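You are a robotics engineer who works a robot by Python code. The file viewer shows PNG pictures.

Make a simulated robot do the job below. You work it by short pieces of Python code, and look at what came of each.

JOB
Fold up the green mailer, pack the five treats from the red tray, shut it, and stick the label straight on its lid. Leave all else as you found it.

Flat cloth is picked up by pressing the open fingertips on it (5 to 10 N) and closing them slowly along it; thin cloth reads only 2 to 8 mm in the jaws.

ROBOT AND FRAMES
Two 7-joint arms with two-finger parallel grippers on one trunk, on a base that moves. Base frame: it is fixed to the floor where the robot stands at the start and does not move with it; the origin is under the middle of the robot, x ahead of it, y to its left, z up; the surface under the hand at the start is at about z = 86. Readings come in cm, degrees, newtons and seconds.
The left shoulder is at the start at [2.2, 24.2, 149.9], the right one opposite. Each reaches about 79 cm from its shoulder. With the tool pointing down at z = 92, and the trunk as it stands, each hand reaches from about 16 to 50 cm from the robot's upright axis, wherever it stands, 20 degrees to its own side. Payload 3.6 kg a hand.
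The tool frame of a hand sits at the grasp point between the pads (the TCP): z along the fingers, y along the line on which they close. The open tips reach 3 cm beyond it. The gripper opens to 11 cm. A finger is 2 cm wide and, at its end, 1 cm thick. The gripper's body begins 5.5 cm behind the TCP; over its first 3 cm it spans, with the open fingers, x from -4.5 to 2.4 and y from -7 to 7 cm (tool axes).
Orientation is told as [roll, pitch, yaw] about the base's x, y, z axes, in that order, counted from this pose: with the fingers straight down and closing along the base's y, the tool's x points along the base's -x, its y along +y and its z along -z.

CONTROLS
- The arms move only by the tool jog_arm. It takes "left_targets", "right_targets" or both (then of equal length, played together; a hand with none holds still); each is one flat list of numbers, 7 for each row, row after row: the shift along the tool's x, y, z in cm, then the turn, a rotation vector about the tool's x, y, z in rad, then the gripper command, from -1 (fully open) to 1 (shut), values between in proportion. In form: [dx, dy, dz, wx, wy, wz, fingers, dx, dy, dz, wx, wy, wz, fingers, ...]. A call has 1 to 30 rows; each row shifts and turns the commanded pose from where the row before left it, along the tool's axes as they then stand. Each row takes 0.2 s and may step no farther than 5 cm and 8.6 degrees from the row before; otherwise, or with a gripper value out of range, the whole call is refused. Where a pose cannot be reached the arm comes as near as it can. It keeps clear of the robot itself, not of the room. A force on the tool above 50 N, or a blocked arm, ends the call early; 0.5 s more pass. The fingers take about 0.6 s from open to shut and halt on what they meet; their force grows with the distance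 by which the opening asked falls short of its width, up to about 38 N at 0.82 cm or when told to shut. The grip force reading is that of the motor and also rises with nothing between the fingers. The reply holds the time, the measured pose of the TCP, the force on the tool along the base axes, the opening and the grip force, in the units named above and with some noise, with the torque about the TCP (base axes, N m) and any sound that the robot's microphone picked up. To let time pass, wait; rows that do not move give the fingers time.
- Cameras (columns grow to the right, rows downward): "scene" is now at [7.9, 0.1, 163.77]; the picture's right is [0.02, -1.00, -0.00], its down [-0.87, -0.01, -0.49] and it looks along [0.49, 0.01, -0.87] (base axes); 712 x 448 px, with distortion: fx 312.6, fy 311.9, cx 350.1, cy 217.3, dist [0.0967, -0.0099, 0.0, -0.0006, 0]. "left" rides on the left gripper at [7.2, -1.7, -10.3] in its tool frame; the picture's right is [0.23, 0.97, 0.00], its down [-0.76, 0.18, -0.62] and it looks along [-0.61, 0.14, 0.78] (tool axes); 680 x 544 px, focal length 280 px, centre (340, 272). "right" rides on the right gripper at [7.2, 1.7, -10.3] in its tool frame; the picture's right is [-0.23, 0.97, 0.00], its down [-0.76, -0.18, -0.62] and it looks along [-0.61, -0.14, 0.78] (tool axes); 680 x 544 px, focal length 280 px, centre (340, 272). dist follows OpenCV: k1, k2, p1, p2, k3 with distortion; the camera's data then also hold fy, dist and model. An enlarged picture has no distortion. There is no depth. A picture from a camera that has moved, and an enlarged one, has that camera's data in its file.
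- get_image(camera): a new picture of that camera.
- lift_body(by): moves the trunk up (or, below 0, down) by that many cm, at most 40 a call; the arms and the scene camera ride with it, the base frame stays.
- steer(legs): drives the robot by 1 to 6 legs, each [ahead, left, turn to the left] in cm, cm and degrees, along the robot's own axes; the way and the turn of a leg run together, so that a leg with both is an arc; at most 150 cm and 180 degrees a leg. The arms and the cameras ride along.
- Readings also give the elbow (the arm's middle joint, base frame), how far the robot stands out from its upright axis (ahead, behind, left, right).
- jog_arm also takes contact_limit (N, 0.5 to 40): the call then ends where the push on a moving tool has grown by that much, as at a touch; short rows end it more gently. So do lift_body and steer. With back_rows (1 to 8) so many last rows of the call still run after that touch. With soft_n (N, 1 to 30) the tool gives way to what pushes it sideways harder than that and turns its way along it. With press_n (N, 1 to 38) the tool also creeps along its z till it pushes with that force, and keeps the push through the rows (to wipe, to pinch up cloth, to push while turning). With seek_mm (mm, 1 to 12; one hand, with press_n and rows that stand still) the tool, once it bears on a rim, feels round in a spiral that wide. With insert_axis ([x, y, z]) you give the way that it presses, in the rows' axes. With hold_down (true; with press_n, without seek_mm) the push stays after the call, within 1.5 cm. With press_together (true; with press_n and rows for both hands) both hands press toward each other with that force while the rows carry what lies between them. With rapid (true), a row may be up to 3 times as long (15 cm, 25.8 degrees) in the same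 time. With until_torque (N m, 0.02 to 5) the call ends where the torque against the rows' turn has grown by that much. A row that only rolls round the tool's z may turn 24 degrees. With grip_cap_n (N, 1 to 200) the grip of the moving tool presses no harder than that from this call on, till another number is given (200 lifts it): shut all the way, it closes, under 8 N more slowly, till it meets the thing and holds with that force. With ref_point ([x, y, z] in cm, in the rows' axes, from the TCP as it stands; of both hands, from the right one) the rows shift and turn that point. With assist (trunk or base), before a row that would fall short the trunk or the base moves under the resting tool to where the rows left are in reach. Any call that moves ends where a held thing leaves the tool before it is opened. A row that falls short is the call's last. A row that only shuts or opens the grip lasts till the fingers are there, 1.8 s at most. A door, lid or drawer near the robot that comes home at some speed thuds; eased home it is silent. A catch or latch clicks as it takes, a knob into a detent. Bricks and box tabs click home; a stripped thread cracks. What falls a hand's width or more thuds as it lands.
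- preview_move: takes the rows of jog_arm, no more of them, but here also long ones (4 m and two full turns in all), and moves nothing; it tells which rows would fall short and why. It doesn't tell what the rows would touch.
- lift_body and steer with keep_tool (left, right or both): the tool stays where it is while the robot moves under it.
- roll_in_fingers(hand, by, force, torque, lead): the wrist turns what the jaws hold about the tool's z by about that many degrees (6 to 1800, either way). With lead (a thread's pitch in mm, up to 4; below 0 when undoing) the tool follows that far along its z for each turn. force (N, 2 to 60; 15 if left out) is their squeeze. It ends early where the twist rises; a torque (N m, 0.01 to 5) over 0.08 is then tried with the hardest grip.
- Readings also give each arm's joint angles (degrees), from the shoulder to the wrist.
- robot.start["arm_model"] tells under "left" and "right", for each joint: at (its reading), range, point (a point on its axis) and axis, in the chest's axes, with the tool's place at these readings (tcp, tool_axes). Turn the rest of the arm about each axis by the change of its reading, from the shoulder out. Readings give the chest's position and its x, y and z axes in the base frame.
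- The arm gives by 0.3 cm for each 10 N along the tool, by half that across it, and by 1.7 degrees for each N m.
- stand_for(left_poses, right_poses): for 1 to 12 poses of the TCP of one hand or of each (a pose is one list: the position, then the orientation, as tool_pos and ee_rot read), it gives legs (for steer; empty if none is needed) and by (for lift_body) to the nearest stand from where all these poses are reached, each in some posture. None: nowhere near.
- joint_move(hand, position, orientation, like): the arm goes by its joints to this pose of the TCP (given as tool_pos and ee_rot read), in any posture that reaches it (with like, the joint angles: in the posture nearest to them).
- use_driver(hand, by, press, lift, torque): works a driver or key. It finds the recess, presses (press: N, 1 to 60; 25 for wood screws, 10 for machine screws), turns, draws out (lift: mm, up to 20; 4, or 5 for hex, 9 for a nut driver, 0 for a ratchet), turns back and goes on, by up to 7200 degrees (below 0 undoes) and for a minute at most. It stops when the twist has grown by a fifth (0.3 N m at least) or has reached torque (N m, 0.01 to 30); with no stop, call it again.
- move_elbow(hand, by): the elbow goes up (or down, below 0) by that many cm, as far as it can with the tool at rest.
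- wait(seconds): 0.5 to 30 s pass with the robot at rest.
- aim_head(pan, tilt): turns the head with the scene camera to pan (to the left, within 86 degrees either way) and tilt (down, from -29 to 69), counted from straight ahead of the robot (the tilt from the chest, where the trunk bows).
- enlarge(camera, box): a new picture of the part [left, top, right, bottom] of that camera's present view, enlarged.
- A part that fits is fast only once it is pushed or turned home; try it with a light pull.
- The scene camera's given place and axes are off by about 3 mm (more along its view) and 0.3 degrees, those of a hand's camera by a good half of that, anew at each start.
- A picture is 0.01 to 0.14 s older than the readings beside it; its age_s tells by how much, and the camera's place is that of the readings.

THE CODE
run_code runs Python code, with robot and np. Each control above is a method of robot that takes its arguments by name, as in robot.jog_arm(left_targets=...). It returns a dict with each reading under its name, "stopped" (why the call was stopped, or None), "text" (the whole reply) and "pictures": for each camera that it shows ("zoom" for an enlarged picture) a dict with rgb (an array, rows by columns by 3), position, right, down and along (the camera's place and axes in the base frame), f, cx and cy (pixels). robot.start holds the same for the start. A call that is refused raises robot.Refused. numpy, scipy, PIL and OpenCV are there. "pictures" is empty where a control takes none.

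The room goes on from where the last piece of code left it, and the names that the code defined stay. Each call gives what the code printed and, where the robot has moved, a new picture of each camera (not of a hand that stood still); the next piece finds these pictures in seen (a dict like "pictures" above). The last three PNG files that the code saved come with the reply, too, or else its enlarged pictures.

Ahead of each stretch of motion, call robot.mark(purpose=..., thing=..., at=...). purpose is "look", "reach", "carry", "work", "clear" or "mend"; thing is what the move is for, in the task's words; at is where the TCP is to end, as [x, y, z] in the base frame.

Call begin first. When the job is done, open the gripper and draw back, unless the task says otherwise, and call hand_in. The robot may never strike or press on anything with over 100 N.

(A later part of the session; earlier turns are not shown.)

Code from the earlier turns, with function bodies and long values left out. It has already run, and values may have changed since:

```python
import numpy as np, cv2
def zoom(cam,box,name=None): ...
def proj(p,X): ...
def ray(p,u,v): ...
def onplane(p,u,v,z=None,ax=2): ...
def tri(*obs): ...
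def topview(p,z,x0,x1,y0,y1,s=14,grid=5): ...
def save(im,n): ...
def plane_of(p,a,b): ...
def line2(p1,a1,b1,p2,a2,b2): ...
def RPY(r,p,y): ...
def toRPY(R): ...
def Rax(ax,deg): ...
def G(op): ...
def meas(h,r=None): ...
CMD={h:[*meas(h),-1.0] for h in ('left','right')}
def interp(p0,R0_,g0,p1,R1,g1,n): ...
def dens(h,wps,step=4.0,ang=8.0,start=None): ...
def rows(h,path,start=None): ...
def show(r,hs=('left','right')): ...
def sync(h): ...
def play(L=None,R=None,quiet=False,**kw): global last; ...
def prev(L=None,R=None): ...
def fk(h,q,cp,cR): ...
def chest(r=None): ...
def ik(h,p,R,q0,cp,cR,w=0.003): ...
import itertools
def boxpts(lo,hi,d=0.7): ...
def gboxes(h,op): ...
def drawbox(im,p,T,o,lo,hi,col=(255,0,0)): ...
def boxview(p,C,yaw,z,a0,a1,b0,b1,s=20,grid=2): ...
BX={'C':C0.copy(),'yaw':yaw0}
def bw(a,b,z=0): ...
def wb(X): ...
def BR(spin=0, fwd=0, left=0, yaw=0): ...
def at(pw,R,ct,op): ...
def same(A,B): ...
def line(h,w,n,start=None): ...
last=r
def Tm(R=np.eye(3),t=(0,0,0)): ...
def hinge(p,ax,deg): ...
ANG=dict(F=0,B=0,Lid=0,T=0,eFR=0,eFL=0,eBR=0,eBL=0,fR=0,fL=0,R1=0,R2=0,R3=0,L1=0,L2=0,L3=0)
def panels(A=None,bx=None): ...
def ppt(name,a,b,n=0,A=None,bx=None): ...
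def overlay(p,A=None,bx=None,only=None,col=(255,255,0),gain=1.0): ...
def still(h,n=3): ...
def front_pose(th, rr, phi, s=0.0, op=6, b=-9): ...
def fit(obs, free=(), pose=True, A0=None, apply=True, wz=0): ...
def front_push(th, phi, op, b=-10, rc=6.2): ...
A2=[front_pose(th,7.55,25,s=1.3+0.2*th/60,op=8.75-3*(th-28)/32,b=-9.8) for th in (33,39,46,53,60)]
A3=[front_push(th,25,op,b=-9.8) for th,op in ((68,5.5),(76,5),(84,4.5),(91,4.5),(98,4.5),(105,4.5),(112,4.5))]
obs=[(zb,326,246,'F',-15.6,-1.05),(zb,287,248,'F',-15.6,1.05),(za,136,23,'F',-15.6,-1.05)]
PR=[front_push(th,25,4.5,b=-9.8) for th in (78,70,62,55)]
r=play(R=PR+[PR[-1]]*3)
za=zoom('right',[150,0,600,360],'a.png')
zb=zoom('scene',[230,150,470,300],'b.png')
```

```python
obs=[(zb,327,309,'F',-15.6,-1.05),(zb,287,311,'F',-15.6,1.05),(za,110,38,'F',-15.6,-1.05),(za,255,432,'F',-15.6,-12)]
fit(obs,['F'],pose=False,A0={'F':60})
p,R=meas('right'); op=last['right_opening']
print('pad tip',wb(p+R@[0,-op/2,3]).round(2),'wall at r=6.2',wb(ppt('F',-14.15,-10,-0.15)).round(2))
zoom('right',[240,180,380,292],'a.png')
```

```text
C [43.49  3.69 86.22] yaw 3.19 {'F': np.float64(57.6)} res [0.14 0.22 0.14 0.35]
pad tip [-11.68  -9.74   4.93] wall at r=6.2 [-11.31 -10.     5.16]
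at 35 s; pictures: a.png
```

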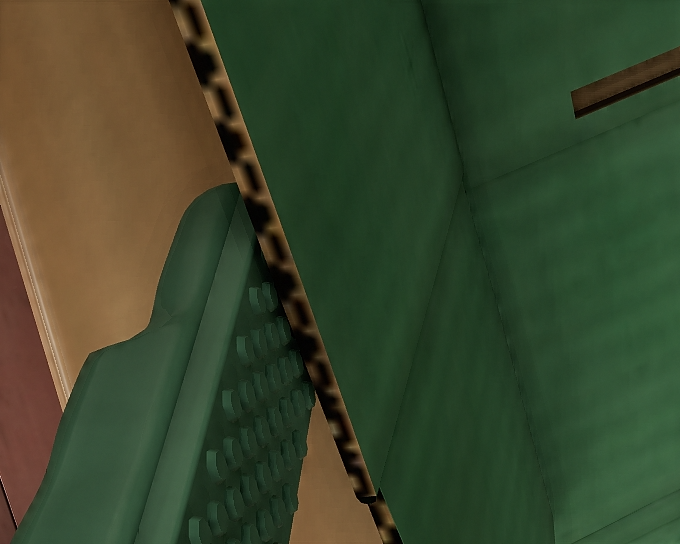

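```python
PR=[front_push(th,25,4.5,b=-10.2) for th in (66,78,90,102,113,123,132,139,143)]
prev(R=PR)
robot.mark(purpose='work',thing='front wall of the green mailer',at=[float(v) for v in PR[-1][0]])
r=play(R=PR+[PR[-1]]*3); show(r,['left'])
for i in range(2):
    r=robot.wait(seconds=1.5); last=r; print(r['clock'],r['right_force'],r['right_wrist_torque'],r['right_tool_pos'])
za=zoom('right',[150,0,600,360],'a.png')
zb=zoom('scene',[230,150,470,300],'b.png')
```

```text
every row is in reach
t 37.9 stopped: None
  right [41.49, -6.67, 93.89] [24.5, 0.2, -86.8] F [-6.7, -2.5, 6.4] T [-0.11, 0.24, 0.02] op 4.6 gf 1.4 elb [36.06, -27.81, 131.07]
  > right joints allow a turn about the tool's z of: [190.0, -200.0]
t 37.9 stopped: None
  left [43.12, 9.17, 89.33] [0.1, -9.0, -2.1] F [4.4, -0.4, 30.9] T [0.11, 0.03, 0.22] op 7.96 gf 0.2 elb [15.09, 18.39, 97.23]
  > right joints allow a turn about the tool's z of: [190.0, -200.0]
39.6 [-5.8, -2.7, 6.7] [-0.09, 0.26, -0.03] [41.53, -6.67, 93.84]
41.1 [-5.3, -2.3, 6.4] [-0.08, 0.23, -0.03] [41.53, -6.67, 93.84]
at 41 s; pictures: scene, right, a.png, b.png
```

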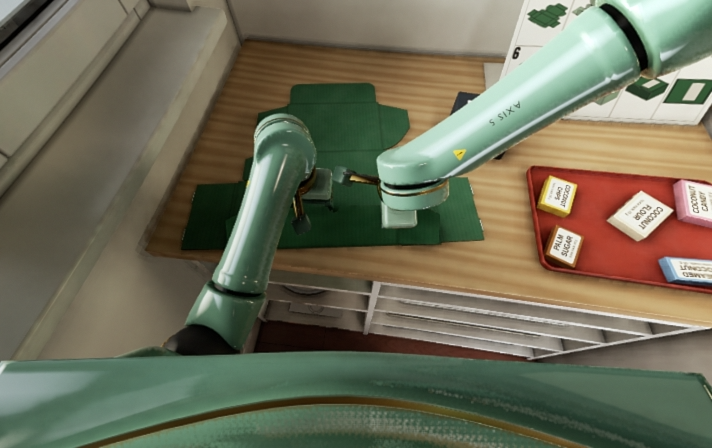

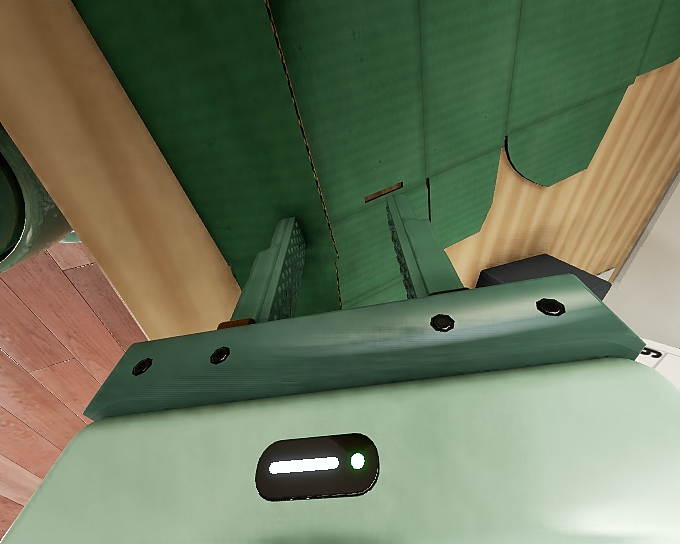

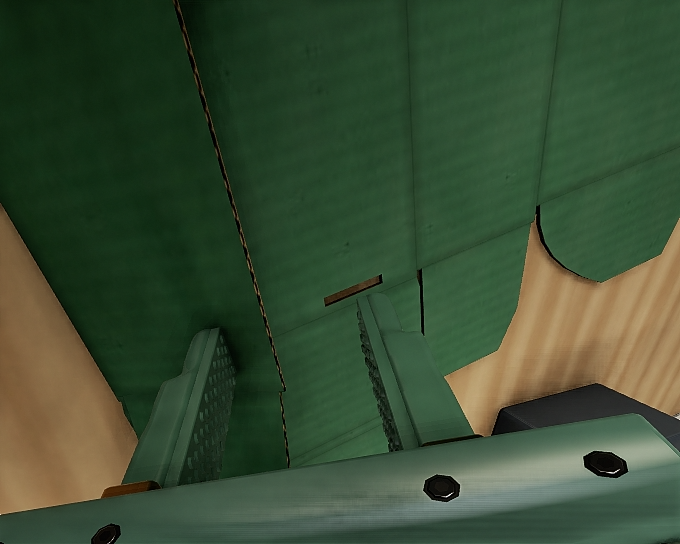

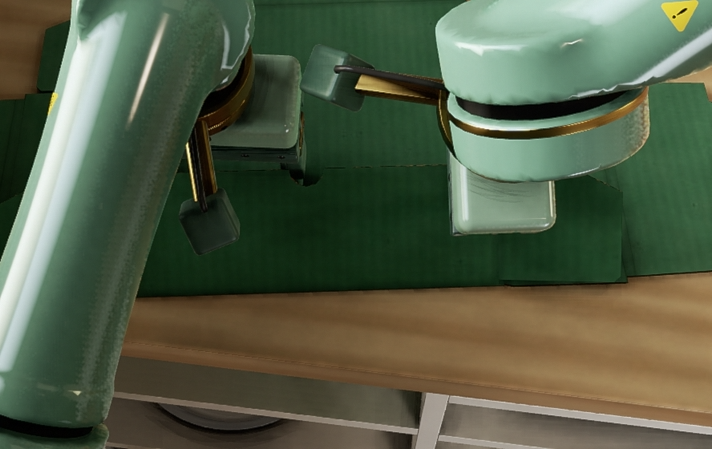

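```python
obs=[(zb,324,166,'F',-15.6,-1.05),(za,284,390,'F',-15.6,-12),(za,420,270,'base',8,-12),(zb,27,94,'base',8.0,20.15),(zb,627,281,'base',-8.0,-20.15),(zb,500,285,'base',-8.0,-12.1)]
fit(obs,['F'],pose=False,A0={'F':140},apply=False)
PR=[front_push(th,25,4.5,b=-10.2) for th in (134,122,110,98,87,78)]
r=play(R=PR+[PR[-1]]*3)
za=zoom('right',[150,0,600,360],'a.png')
zb=zoom('scene',[230,150,470,300],'b.png')
```

```text
C [43.49  3.69 86.22] yaw 3.19 {'F': np.float64(140.8)} res [0.03 0.17 0.27 0.14 0.27 0.27]
t 43.0 stopped: None
  right [35.62, -6.96, 95.87] [25.1, 0.3, -86.8] F [-0.7, 0.5, 0.5] T [0.02, -0.01, -0.05] op 4.57 gf 0.7 elb [35.8, -27.38, 132.67]
  > right joints allow a turn about the tool's z of: [170.0, -210.0]
at 43 s; pictures: scene, right, a.png, b.png
```

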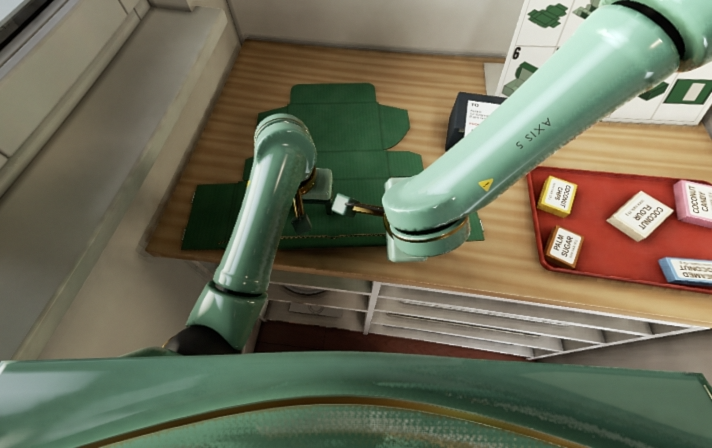

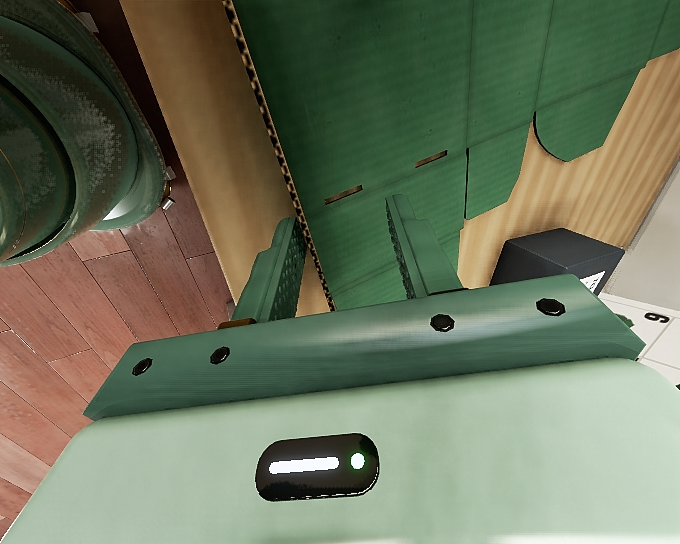

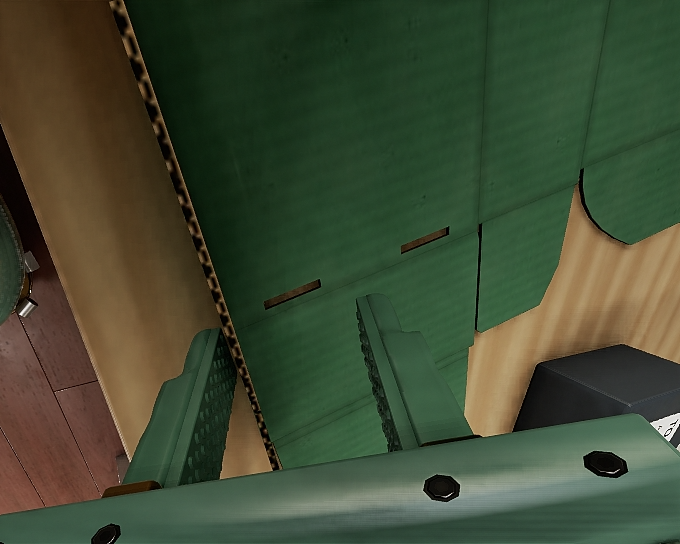

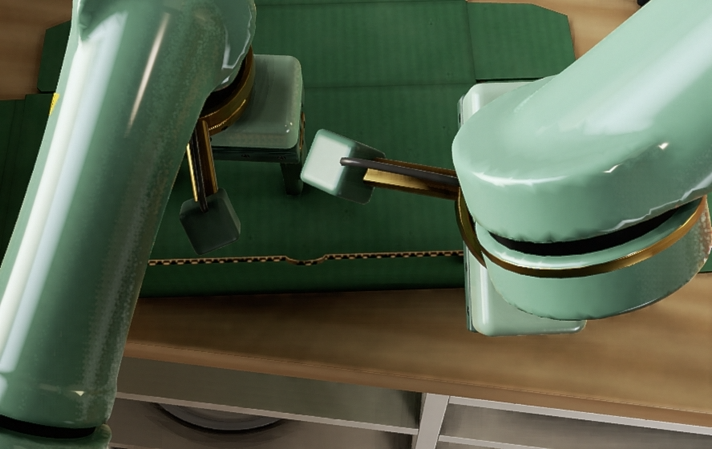

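```python
obs=[(zb,326,258,'F',-15.6,-1.05),(zb,287,259,'F',-15.6,1.05)]
fit(obs,['F'],pose=False,A0={'F':80})
PR=[front_push(th,25,4.5,b=-10.2) for th in (71,64,58)]
robot.mark(purpose='clear',thing='front wall of the green mailer',at=[float(v) for v in PR[-1][0]])
r=play(R=PR+[PR[-1]]*2)
za=zoom('right',[150,0,600,360],'a.png')
zb=zoom('scene',[230,150,470,300],'b.png')
```

```text
C [43.49  3.69 86.22] yaw 3.19 {'F': np.float64(77.7)} res [0.01 0.08]
t 44.2 stopped: None
  right [33.47, -7.26, 95.04] [25.1, 0.3, -86.8] F [0.0, 0.5, -0.2] T [-0.03, -0.01, 0.02] op 4.52 gf 0.1 elb [35.73, -26.52, 131.79]
  > right joints allow a turn about the tool's z of: [160.0, -220.0]
at 44 s; pictures: scene, right, a.png, b.png
```

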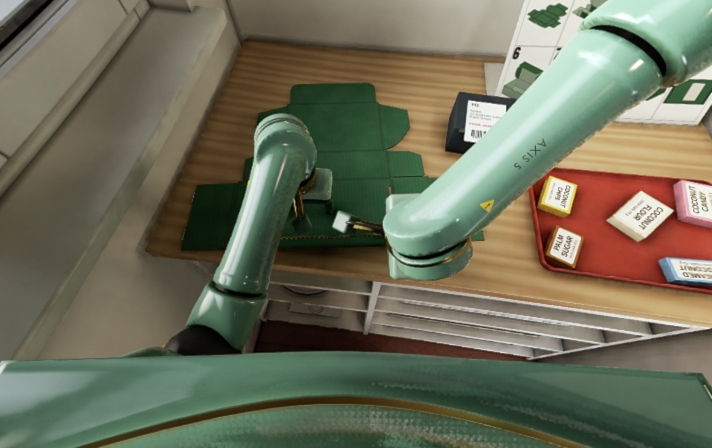

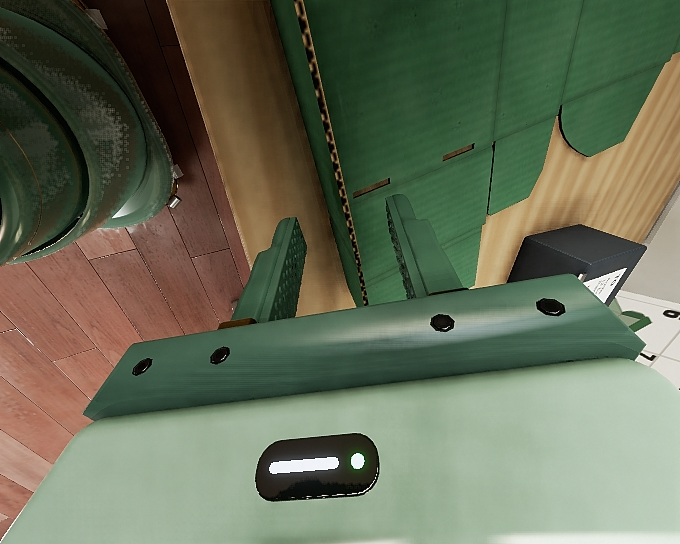

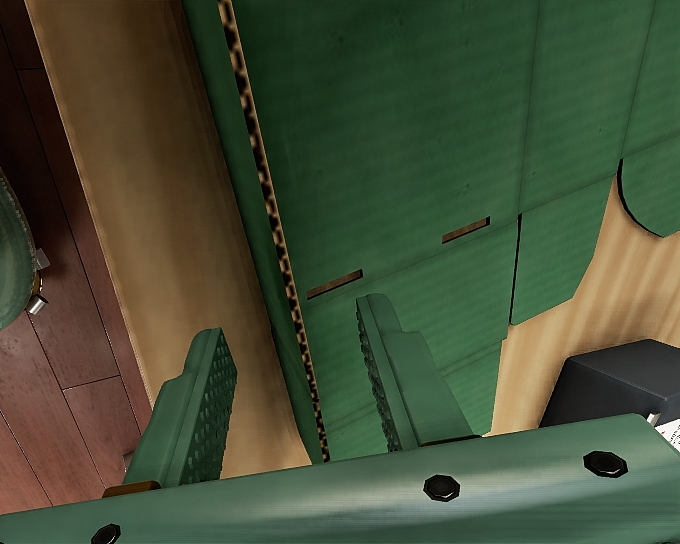

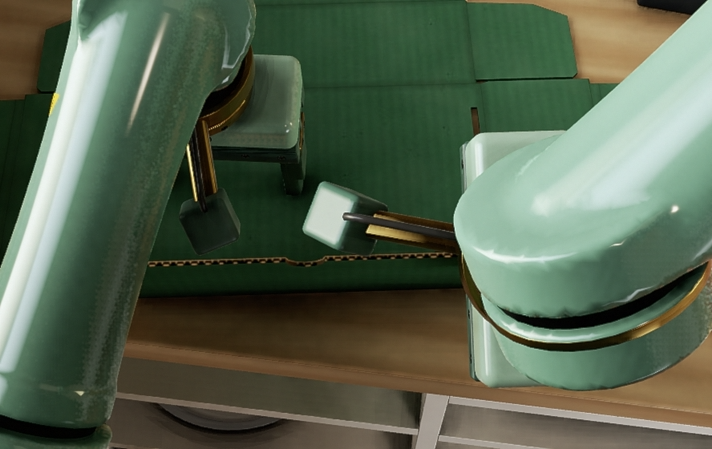

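```python
obs=[(zb,326,259,'F',-15.6,-1.05),(zb,287,260,'F',-15.6,1.05)]
fit(obs,['F'],pose=False,A0={'F':77})
def fear(s,eps,th=77,r=2.3,rho=5.3,gap=0.0,spin=0,op=0):
    t=np.radians(th); e=np.radians(eps)
    u=np.array([-np.cos(t),0,np.sin(t)]); n=np.array([np.sin(t),0,np.cos(t)]); bb=np.array([0,s,0.])
    ed=bb*np.cos(e)+n*np.sin(e); m=-bb*np.sin(e)+n*np.cos(e)
    R=BR(spin=spin,fwd=90-th); Rb=Rax([0,0,1],-BX['yaw'])@R
    off=abs(m@Rb[:,0])*1.0+abs(m@Rb[:,1])*1.15+0.1+gap
    P=np.array([-7.95,s*12.0,-0.1])+r*u+rho*ed-off*m
    return at(bw(*P),R,[0,0,3],op)
p,R,g=CMD['right']
w1=(p+[0,-0.5,4.2],BR(spin=-80,fwd=22),G(4))
w2=fear(-1,0,r=9.3,gap=1.2,spin=-20,op=0); 
w3=fear(-1,0,r=2.3,gap=0.6)
E1=dens('right',[w1,w2,w3],step=2.5)
E2=[fear(-1,e) for e in (0,8,18,30,42,54,66,78,90,102,113,123,132,139,144)]
prev(R=E1); prev(R=E1[-1:]+E2)
print(len(E1),[wb(w[0]).round(1) for w in (w1,w2,w3,E2[-1])])
```

```text
C [43.49  3.69 86.22] yaw 3.19 {'F': np.float64(77.4)} res [0.01 0.07]
every row is in reach
every row is in reach
13 [array([-10.6, -10.7,  13. ]), array([-13.3, -17.3,  11.3]), array([-10.8, -17.3,   4.7]), array([-4.9, -8.6,  6.1])]
at 44 s; pictures: scene
```

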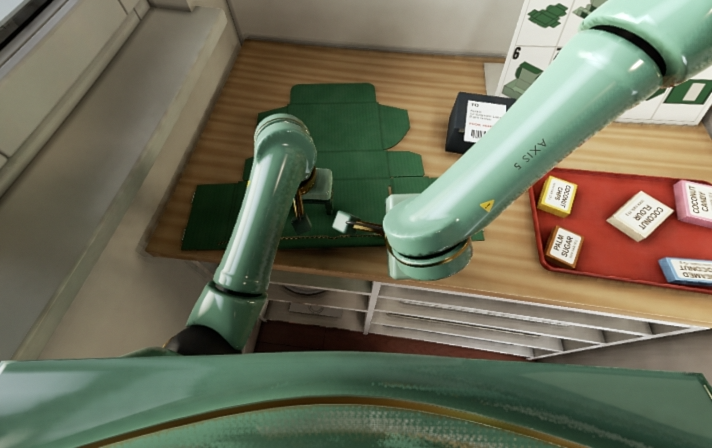

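```python
robot.mark(purpose='reach',thing='front right ear of the green mailer',at=[float(v) for v in w3[0]])
r=play(R=E1,quiet=True)
robot.mark(purpose='work',thing='front right ear of the green mailer',at=[float(v) for v in E2[-1][0]])
r=play(R=E2+[E2[-1]]*3); show(r,['left'])
za=zoom('right',[100,0,600,400],'a.png')
zb=zoom('scene',[280,150,500,290],'b.png')
zl=zoom('left',[0,0,300,300],'c.png')
```

```text
t 51.0 stopped: None
  right [39.02, -5.22, 92.36] [0.3, -13.0, 3.3] F [0.2, 0.7, 0.6] T [0.0, 0.0, -0.01] op 0.01 gf 29.6 elb [35.99, -28.19, 128.55]
  > right joints allow a turn about the tool's z of: [300.0, -100.0]
t 51.0 stopped: None
  left [43.12, 9.17, 89.33] [0.0, -8.6, -2.2] F [2.0, 0.8, 28.3] T [0.11, 0.11, 0.2] op 7.95 gf 0.1 elb [14.94, 18.19, 97.56]
  > right joints allow a turn about the tool's z of: [300.0, -100.0]
at 51 s; pictures: scene, right, a.png, b.png, c.png
```

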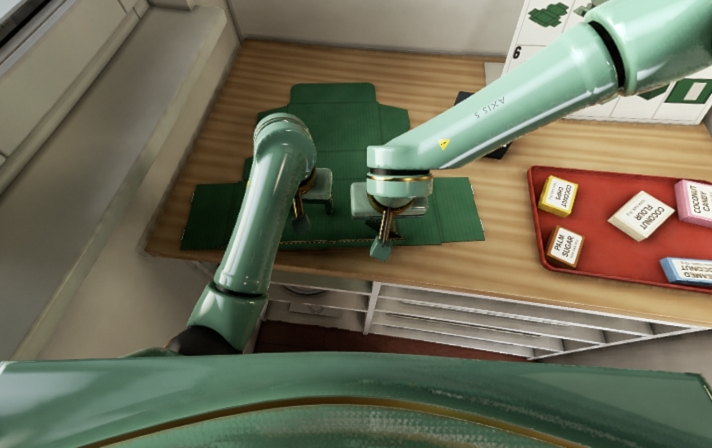

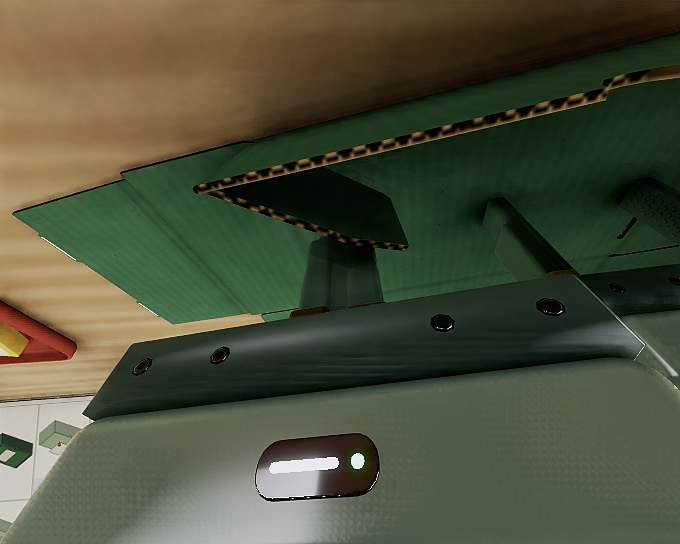

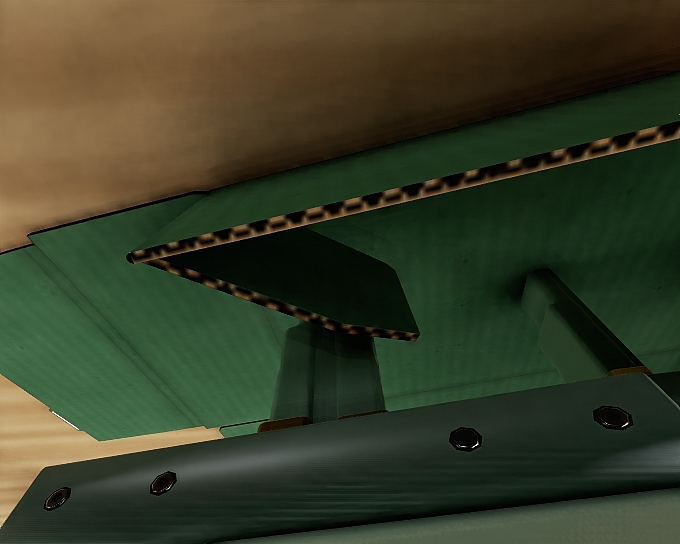

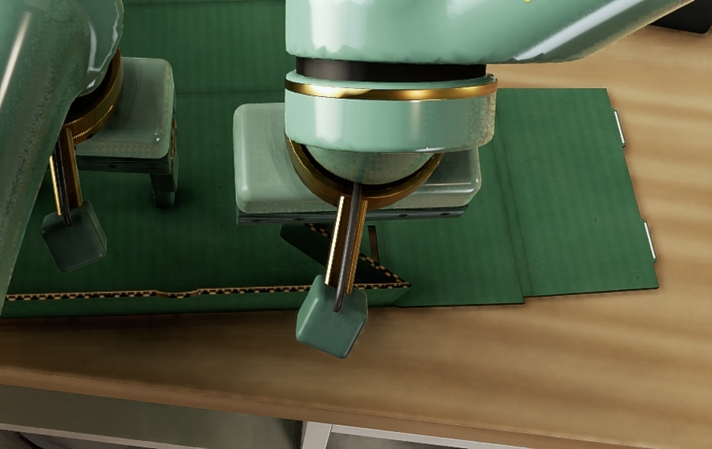

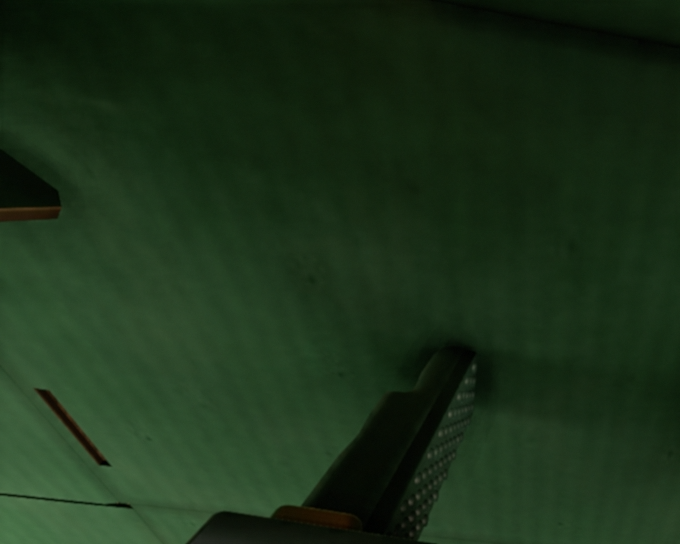

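```python
obs=[(za,131,258,'F',-15.6,-12),(za,416,336,'eFR',-13.75,-19.3),(za,394,270,'eFR',-8.6,-19.3),(za,28,236,'base',-8,-20.15),(zb,410,286,'F',-15.6,-12),(zb,198,292,'F',-15.6,-1.05),(zb,158,293,'F',-15.6,1.05),(zb,523,302,'base',-8,-20.15),(zb,607,89,'base',7.25,-28.3)]
fit(obs,['F','eFR'],A0={'eFR':140})
```

```text
C [43.38  3.76 86.22] yaw 2.67 {'F': np.float64(72.4), 'eFR': np.float64(144.0)} res [0.04 0.15 0.12 0.09 0.05 0.07 0.11 0.04 0.06]
at 51 s; pictures: none, as the robot has not moved
```

```python
E3=[fear(-1,e,th=74) for e in (150,156,160,163)]
r=play(R=E3+[E3[-1]]*3)
za=zoom('right',[100,0,600,400],'a.png')
```

```text
t 52.5 stopped: None
  right [36.98, -3.89, 92.13] [0.3, -15.8, 2.8] F [0.9, -0.9, 0.8] T [0.01, 0.01, -0.02] op 0.01 gf 29.5 elb [35.86, -26.81, 128.04]
  > right joints allow a turn about the tool's z of: [280.0, -110.0]
at 53 s; pictures: scene, right, a.png
```

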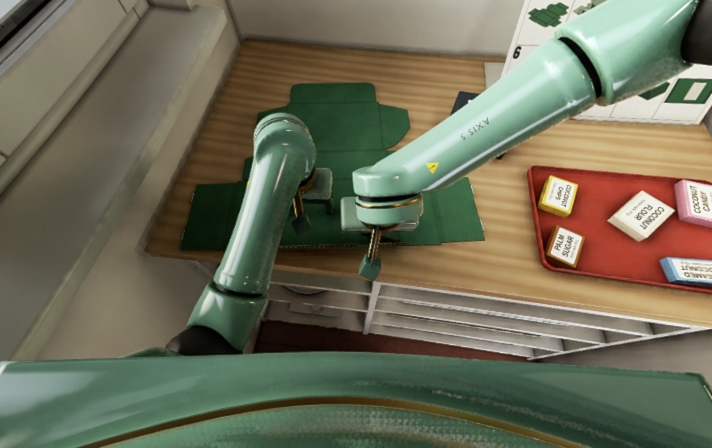

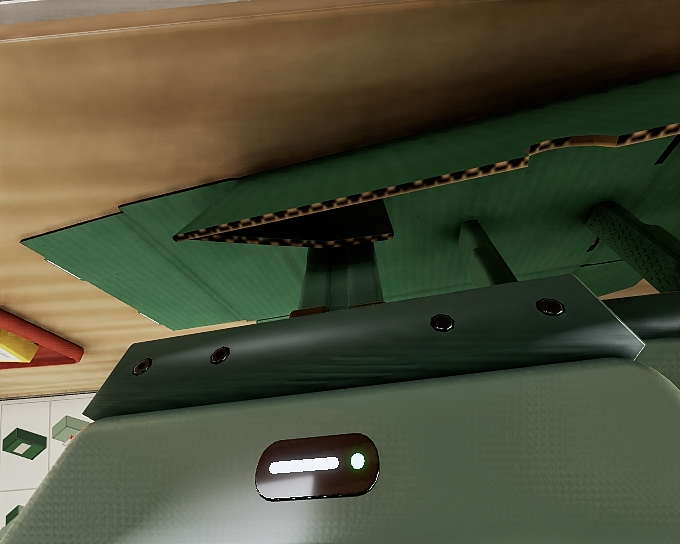

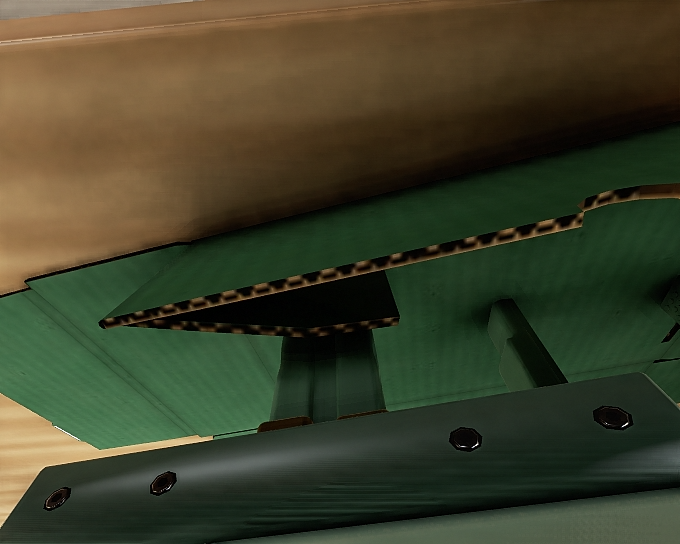

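```python
obs=[(za,104,324,'F',-15.6,-12),(za,398,319,'eFR',-13.75,-19.3),(za,584,212,'F',-15.6,-1.05)]
fit(obs,['F','eFR'],pose=False,A0={'eFR':160},apply=False)
def bear(s,eps,phi,rr=7.35,up=0.0,op=6,a=10.1,fwd=0,dz=0):
    # outer finger's pad on the tip edge of a back ear (wall flat); up = cm up the pad
    e=np.radians(eps); E=bw(a,s*(12.0+rr*np.cos(e)),-0.09+rr*np.sin(e)+dz)
    return at(E,BR(left=-s*phi,fwd=fwd),[0,s*op/2,3-0.1-up],op)
E4=[fear(-1,e,th=75) for e in (152,138,122,106,92,78)]
w=bear(-1,0,3.5,rr=8.1,dz=1.0)
robot.mark(purpose='reach',thing='back right ear of the green mailer',at=[float(v) for v in w[0]])
E5=dens('right',[(bw(3,-16.5,5.5),BR(left=2,fwd=6),G(3)),w],step=2.5,start=E4[-1])
prev(R=E4+E5)
r=play(R=E4+E5)
za=zoom('right',[100,0,600,400],'a.png')
zb=zoom('scene',[280,120,500,290],'b.png')
```

```text
C [43.38  3.76 86.22] yaw 2.67 {'F': np.float64(66.7), 'eFR': np.float64(160.6)} res [0.08 0.12 0.08]
every row is in reach
t 55.6 stopped: None
  right [54.44, -13.04, 90.14] [3.6, 0.2, 2.8] F [0.0, 0.8, -0.1] T [0.02, -0.03, 0.01] op 6.03 gf 0.0 elb [35.55, -30.34, 123.55]
  > right joints allow a turn about the tool's z of: [330.0, -10.0]
at 56 s; pictures: scene, right, a.png, b.png
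```

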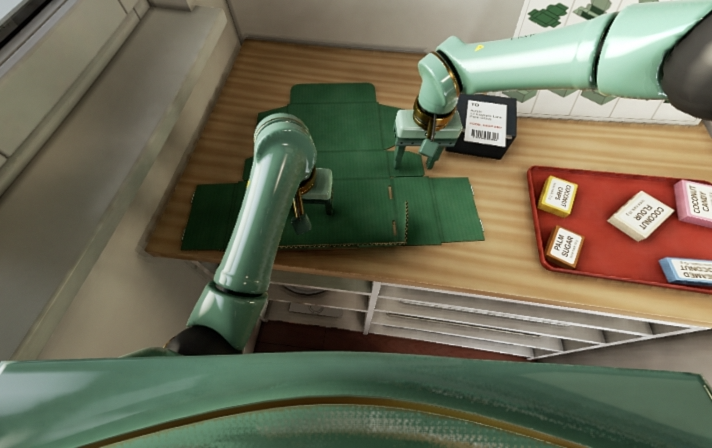

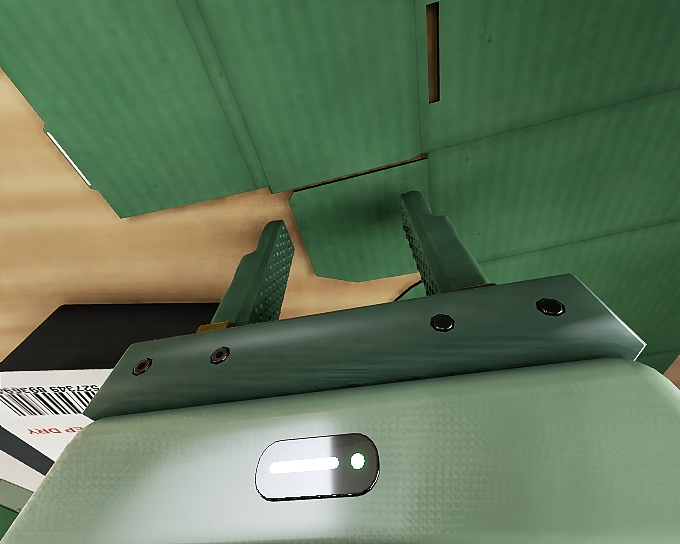

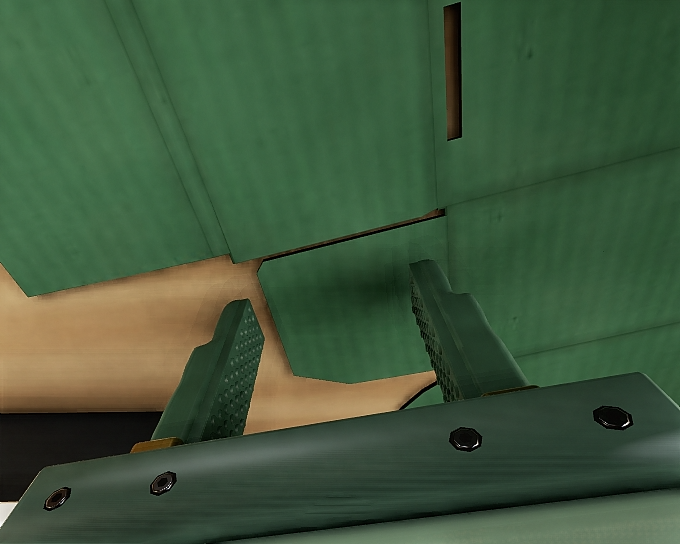

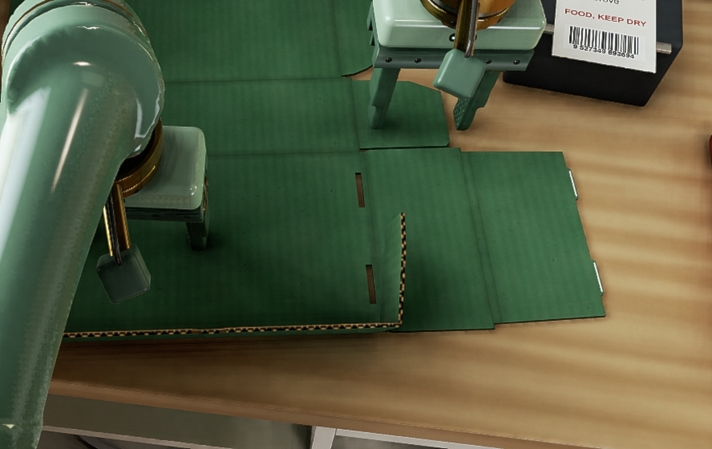

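```python
obs=[(zb,400,325,'F',-15.6,-12),(zb,403,213,'eFR',-13.75,-19.3),(zb,494,328,'base',-8,-20.15),(zb,461,149,'base',8,-20.15),(zb,563,152,'base',7.25,-28.3),(zb,605,316,'base',-7.25,-28.3),(za,233,263,'base',8,-20.15),(za,444,210,'base',8,-12),(za,29,296,'base',7.25,-28.3)]
fit(obs,['F','eFR'],A0={'eFR':85,'F':70})
print([wb(onplane(za,u,v,86.22)).round(2) for u,v in [(257,272),(294,375),(445,215),(353,382)]])
p,R=meas('right'); print('pad by camera',[wb(onplane(za,u,v,(p+R@[0,-3,3])[2])).round(2) for u,v in [(246,299),(264,340)]],'by arm',wb(p+R@[0,-3,3]).round(2))
```

```text
C [43.31  3.76 86.22] yaw 2.63 {'F': np.float64(68.4), 'eFR': np.float64(82.2)} res [0.08 0.14 0.04 0.1  0.09 0.   0.05 0.04 0.01]
[array([  8.53, -19.35,   0.  ]), array([ 13.87, -19.37,   0.  ]), array([  8.15, -11.96,   0.  ]), array([ 15.07, -16.71,   0.  ])]
pad by camera [array([  9.19, -19.97,   0.74]), array([ 11.17, -19.9 ,   0.74])] by arm [ 10.34 -20.09   0.74]
at 56 s; pictures: none, as the robot has not moved
```

```python
PR=dens('right',[(*bear(-1,0,3.5,rr=7.9,dz=0.2),0.5),(*bear(-1,0,3.5,rr=7.9,dz=-0.5),0.07)])
r=play(R=PR,contact_limit=2.0)
p,R=meas('right'); print(wb(p+R@[0,-3,3]).round(2))
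robot.mark(purpose='work',thing='back right ear of the green mailer',at=[float(v) for v in bear(-1,40,20)[0]])
p,R,g=CMD['right']; g=G(6)
PR=[(p+R@[0,d,0],R,g) for d in (0.2,0.35,0.45,0.45,0.45,0.45)]
r=play(R=PR,press_n=5,insert_axis=[0,1,0]); show(r,['left'])
p,R=meas('right'); print(wb(p+R@[0,-3,3]).round(2))
za=zoom('right',[230,170,380,290],'a.png')
```

```text
t 57.1 stopped: stopped in row 5 (right hand): the force on the tool changed by as much as was asked; the commanded pose now lies on the row's line, as far along as the tool got
  right [54.21, -12.86, 89.32] [3.6, 0.1, 2.9] F [-0.4, -0.5, 0.4] T [-0.01, -0.01, 0.01] op 6.03 gf 0.0 elb [35.91, -30.16, 123.01]
  > right joints allow a turn about the tool's z of: [330.0, -10.0]
  > stopped in row 5 (right hand): the force on the tool changed by as much as was asked; the commanded pose now lies on the row's line, as far along as the tool got
[ 10.13 -19.9   -0.08]
t 58.7 stopped: None
  right [54.15, -12.55, 89.24] [3.5, 0.0, 2.6] F [-1.6, -5.0, 0.4] T [-0.19, 0.04, -0.05] op 6.08 gf 2.5 elb [35.52, -29.82, 123.2]
  > right joints allow a turn about the tool's z of: [330.0, -10.0]
t 58.7 stopped: None
  left [43.12, 9.17, 89.33] [0.0, -8.6, -2.2] F [2.9, 1.9, 29.2] T [0.08, 0.05, 0.22] op 7.95 gf 0.0 elb [14.79, 18.33, 97.47]
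  > right joints allow a turn about the tool's z of: [330.0, -10.0]
[ 10.08 -19.6   -0.16]
at 59 s; pictures: scene, right, a.png
```

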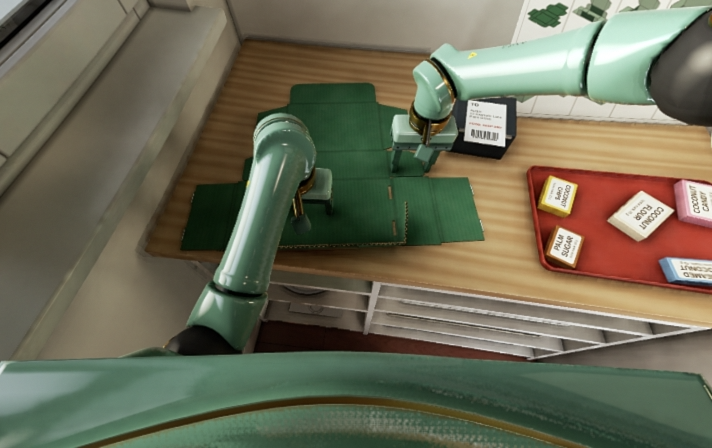

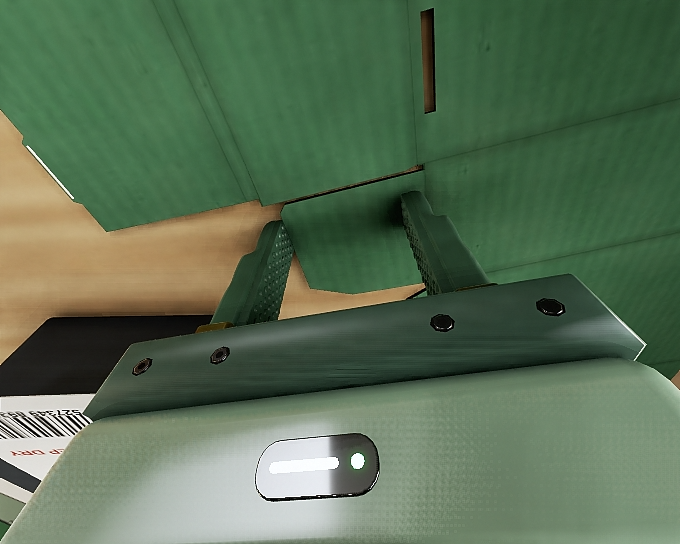

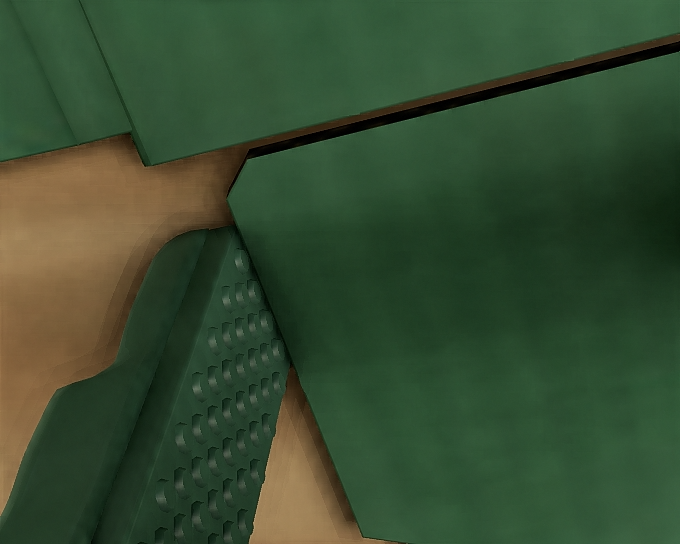

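```python
def arc_shift(h,s,L,angs):
    p,R,g=CMD[h]; Rz=Rax([0,0,1],BX['yaw'])
    return [(p+Rz@np.array([0,-s*L*(1-np.cos(np.radians(t))),L*np.sin(np.radians(t))]),R,g) for t in angs]
CMD['right'][2]=G(6)
PR=arc_shift('right',-1,7.35,(1.5,4,7.5,12,17,22,27,32,36,40))
r=play(R=PR,press_n=5,insert_axis=[0,1,0])
p,R=meas('right'); print(wb(p+R@[0,-3,3]).round(2))
za=zoom('right',[200,120,480,340],'a.png')
zb=zoom('scene',[360,120,470,190],'b.png')
```

```text
t 61.1 stopped: None
  right [54.03, -10.34, 94.04] [3.8, 0.0, 2.6] F [1.1, 0.1, -0.1] T [0.03, 0.0, 0.0] op 5.98 gf 0.1 elb [35.89, -29.74, 126.18]
  > right joints allow a turn about the tool's z of: [330.0, -20.0]
[ 10.06 -17.37   4.63]
at 61 s; pictures: scene, right, a.png, b.png
```

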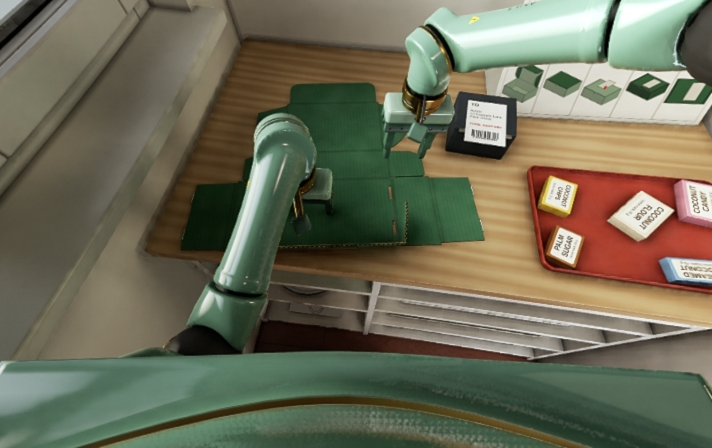

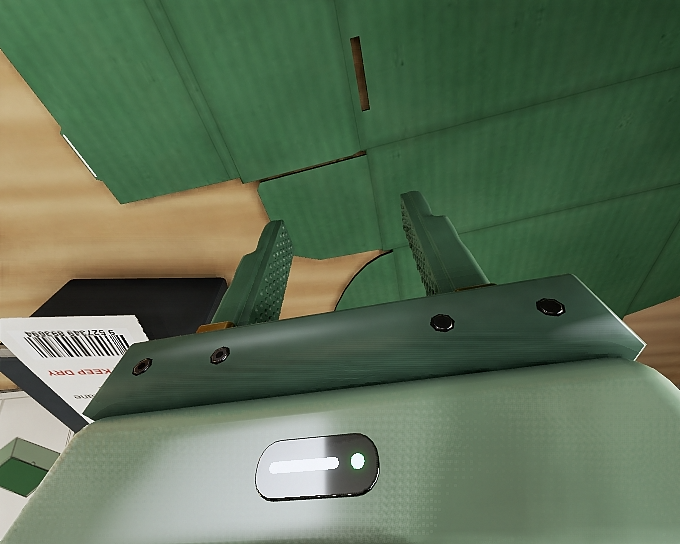

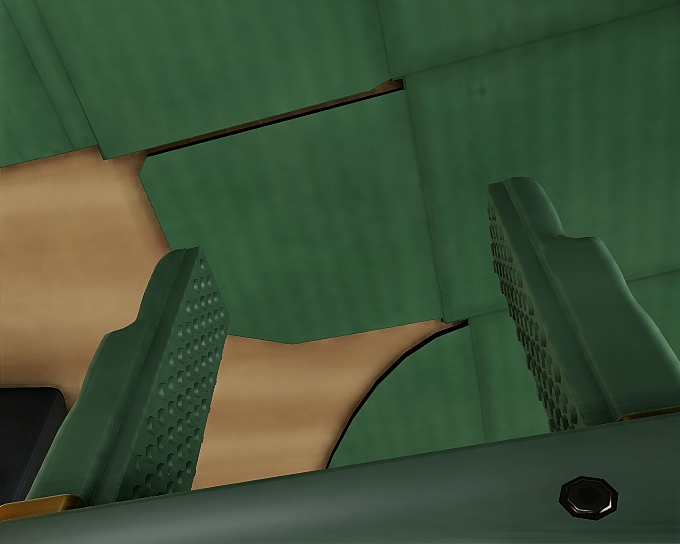

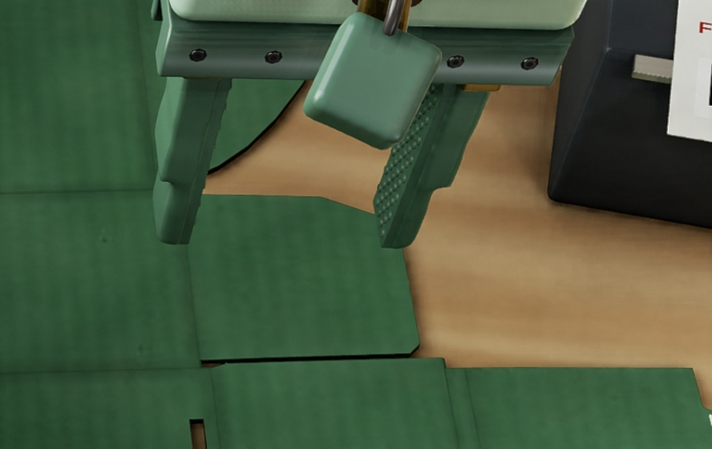

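```python
obs=[(za,103,159,'base',8,-20.15),(za,400,81,'base',8,-12),(za,146,157,'eBR',8.15,-18.85),(za,139,177,'eBR',8.6,-19.3),(za,294,344,'eBR',15.0,-16.75),(za,442,319,'base',15.4,-12),
(zb,444,359,'base',8,-20.15),(zb,693,368,'base',7.25,-28.3),(zb,419,343,'eBR',8.6,-19.3),(zb,411,352,'eBR',8.15,-18.85),(zb,323,197,'eBR',15.0,-16.75)]
fit(obs,['eBR'],apply=False)
print(tri((za,139,177),(zb,419,343)),tri((za,103,159),(zb,444,359)),tri((za,294,344),(zb,323,197)),tri((za,403,89),(zb,201,359)))
print(last['text'])
```

```text
C [43.4   3.7  86.22] yaw 2.64 {'eBR': np.float64(1.4)} res [0.07 0.03 0.06 0.01 0.05 0.1  0.09 0.07 0.08 0.1  0.1 ]
(array([ 52.97, -15.24,  86.15]), [0.02, 0.02]) (array([ 52.3 , -15.99,  86.17]), [0.01, 0.01]) (array([ 59.27, -12.42,  86.22]), [0.06, 0.06]) (array([52.11, -7.86, 86.24]), [0.0, 0.0])
clock: 61.1
left_tool_pos: [43.12, 9.17, 89.33]
left_ee_rot: [0.0, -8.6, -2.2]
left_force: [2.2, 0.3, 30.2]
left_still pressing with: 30
left_wrist_torque: [0.06, 0.09, 0.18]
left_opening: 7.95
left_grip_force: 0.0
left_joint angles: [18.4, -9.4, -19.2, 101.4, 46.8, -140.1, 69.6]
left_elbow: [15.02, 18.08, 97.65]
right_tool_pos: [54.03, -10.34, 94.04]
right_ee_rot: [3.8, 0.0, 2.6]
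right_force: [1.1, 0.1, -0.1]
right_wrist_torque: [0.03, 0.0, 0.0]
right_opening: 5.98
right_grip_force: 0.1
right_joint angles: [96.6, 14.9, -121.7, 69.9, -92.4, 69.1, -152.2]
right_elbow: [35.89, -29.74, 126.18]
right joints allow a turn about the tool's z of: [330.0, -20.0]
trunk travel left (down, up): [-38.2, 38.2]
robot x, y, heading: [0.06, 0.23, -0.1]
stands out: [59.7, 27.4, 30.3, 37.7]
chest position: [2.9, -0.08, 126.8]
chest axes: [[0.9965, 0.0, -0.0833], [0.0, 1.0, 0.0003], [0.0833, -0.0003, 0.9965]]
head pan, tilt: [1.0, 60.7]
at 61 s; pictures: none, as the robot has not moved
```

```python
zb=zoom('scene',[280,120,500,290],'b.png')
save(overlay(zb,only=['F','eFR','base']),'a.png')
```

```text
at 61 s; pictures: b.png, a.png
```

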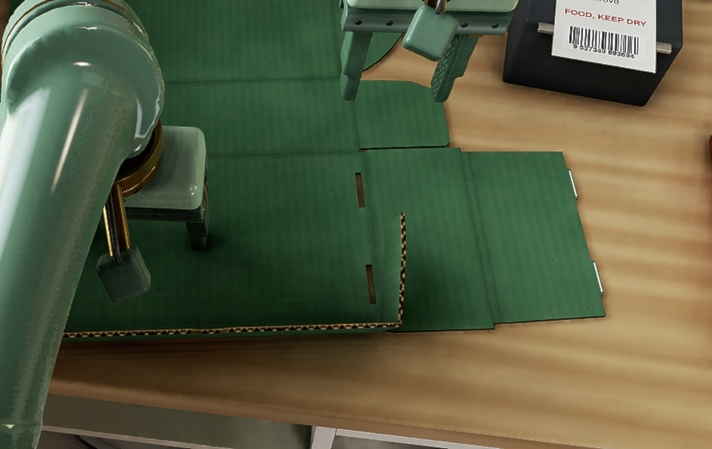

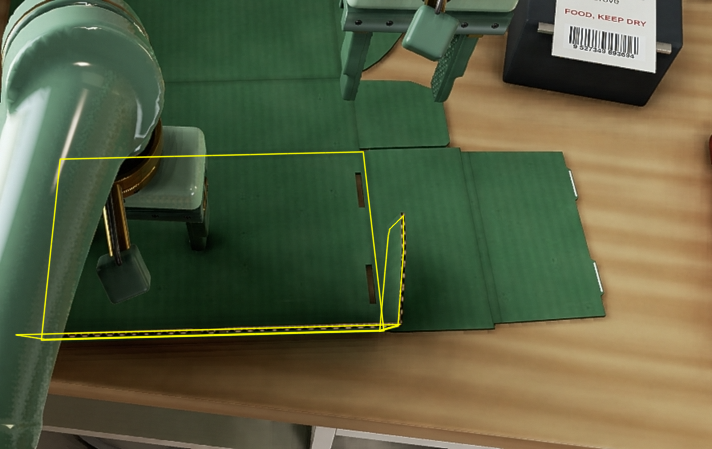

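```python
from matplotlib.path import Path as _P
```

```text
Traceback (most recent call last):
  File "code52", line 2, in <module>
    from matplotlib.path import Path as _P
ModuleNotFoundError: No module named 'matplotlib'
at 61 s; pictures: none, as the robot has not moved
```

```python
from scipy.spatial import cKDTree
def gboxes(h,op):
    s=-1 if h=='left' else 1
    return {'f+':([-1,op/2,0.5],[1,op/2+1,3]),'f-':([-1,-op/2-1,0.5],[1,-op/2,3]),
       'u+':([-1,op/2,-6],[1,op/2+1.5,0.5]),'u-':([-1,-op/2-1.5,-6],[1,-op/2,0.5]),
       'body':([-4.5,-5.4,-11.5],[2.4,5.4,-5.5]),
       'wrist':([-3.8,-3.8,-23],[3.8,3.8,-11.5]),'cam':([5.6,s*1.7-1.9,-13.6],[10.0,s*1.7+1.9,-9.0])}
_gc={}
def gpts(h,op):
    k=(h,round(op*2)/2)
    if k not in _gc: _gc[k]={n:boxpts(lo,hi,0.6) for n,(lo,hi) in gboxes(h,k[1]).items()}
    return _gc[k]
def polypts(poly,d=0.4):
    P=np.array(poly,float); lo=P.min(0); hi=P.max(0)
    g=np.array(list(itertools.product(np.arange(lo[0],hi[0]+d,d),np.arange(lo[1],hi[1]+d,d))))
    c=P.astype(np.float32); g=g[[cv2.pointPolygonTest(c,(float(x),float(y)),False)>=0 for x,y in g]]
    e=np.vstack([P[i]+(P[(i+1)%len(P)]-P[i])*np.linspace(0,1,int(np.linalg.norm(P[(i+1)%len(P)]-P[i])/d)+2)[:,None] for i in range(len(P))])
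    g=np.vstack([g,e]); return np.c_[g,np.full(len(g),-0.1),np.ones(len(g))]
PP={k:polypts(v[1]) for k,v in panels().items()}
Rd=Rax([0,0,1],-11.5)
OB={'disp':boxpts([0,-11.8,0],[10.5,0,8.0],0.6)@Rd.T+[59.3,-20.3,86.0],'label':boxpts([-3.6,-9.8,7.9],[7.5,-2,8.1],0.6)@Rd.T+[59.3,-20.3,86.0],
    'sill':boxpts([-30,0,98.5],[60,4,103.5],0.8)@Rax([0,0,1],-6).T+[28,33,0],
    'tray':boxpts([0,-33,86],[23.5,0,88.5],0.8)@Rax([0,0,1],-6).T+[31,-33.5,0]}
def boxdist(P,lo,hi):
    d=np.maximum(np.maximum(np.array(lo)-P,P-np.array(hi)),0); out=np.linalg.norm(d,axis=1)
    ins=np.minimum(P-np.array(lo),np.array(hi)-P).min(1); return np.where(out>0,out,-ins).min()
def clear(h,pose,A=None,bx=None,other=None,lim=1.0,skip=()):
    p,R,g=pose; op=(1-g)*5.5; res=[]
    S={k:(PP[k]@M.T)[:,:3] for k,(M,_) in panels(A,bx).items()}; S.update(OB)
    if other is not None:
        oh='left' if h=='right' else 'right'
        for n,Q in gpts(oh,(1-other[2])*5.5).items(): S['o.'+n]=Q@other[1].T+other[0]
    for k,Q in S.items():
        if k in skip: continue
        Q=(Q-p)@R
        if np.linalg.norm(Q,axis=1).min()>26: continue
        for n,(lo,hi) in gboxes(h,op).items():
            d=boxdist(Q,lo,hi)
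            if d<lim: res.append((n,k,round(float(d),1)))
    for n,Q in gpts(h,op).items():
        Wp=Q@R.T+p; m=Wp[:,0]>30.3+0.1*Wp[:,1]
        if m.any() and Wp[m,2].min()-86.03<lim: res.append((n,'table',round(float(Wp[m,2].min()-86.03),1)))
    return res
ANG.update(F=68.4,eFR=82.2)
RH=BR(fwd=8); wR=at(bw(1.5,-6,0.7),RH,[1,0,3],8)
p,R,g=CMD['left']
w1=(p+[-0.5,2.0,9.0],BR(fwd=14),G(3))
w2=fear(1,0,th=69,r=9.3,gap=1.3); w3=fear(1,0,th=69,r=2.3,gap=0.6)
L1=dens('left',[(p+[0,0,2],R,g),w1,w2,w3],step=3)
L2=[fear(1,e,th=70 if e<140 else 70-(e-140)*0.1) for e in (0,8,18,30,42,54,66,78,90,102,114,126,137,147,155,161,164)]
R1=line('right',wR,len(L1))
prev(L1,R1); prev(L1[-1:]+L2,[wR])
for a,b in list(zip(L1,R1))[::2]: print(clear('left',a,other=b),clear('right',b))
print(clear('left',L2[-1],A={'eFL':160},other=wR))
```

```text
left hand would fall short: row 9, 10 (row 9: joint 4 at its end (1 is at the shoulder); short by 0.9 cm and 0.0 degrees; another posture of the arm reaches the last pose; with assist the robot looks for a place from which the rows are in reach)
every row is in reach
[] []
[] []
[] []
[] []
[] []
[] []
[('f+', 'eFL', 0.7), ('f-', 'eFL', 0.7), ('u+', 'eFL', 0.7), ('u-', 'eFL', 0.7)] [('f+', 'base', 0.8), ('f-', 'base', 0.8), ('f+', 'table', 0.9), ('f-', 'table', 0.9)]
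[('f+', 'eFL', 0.0), ('f-', 'eFL', -0.3), ('u+', 'eFL', -0.0), ('u-', 'eFL', -0.4)]
at 61 s; pictures: scene
```

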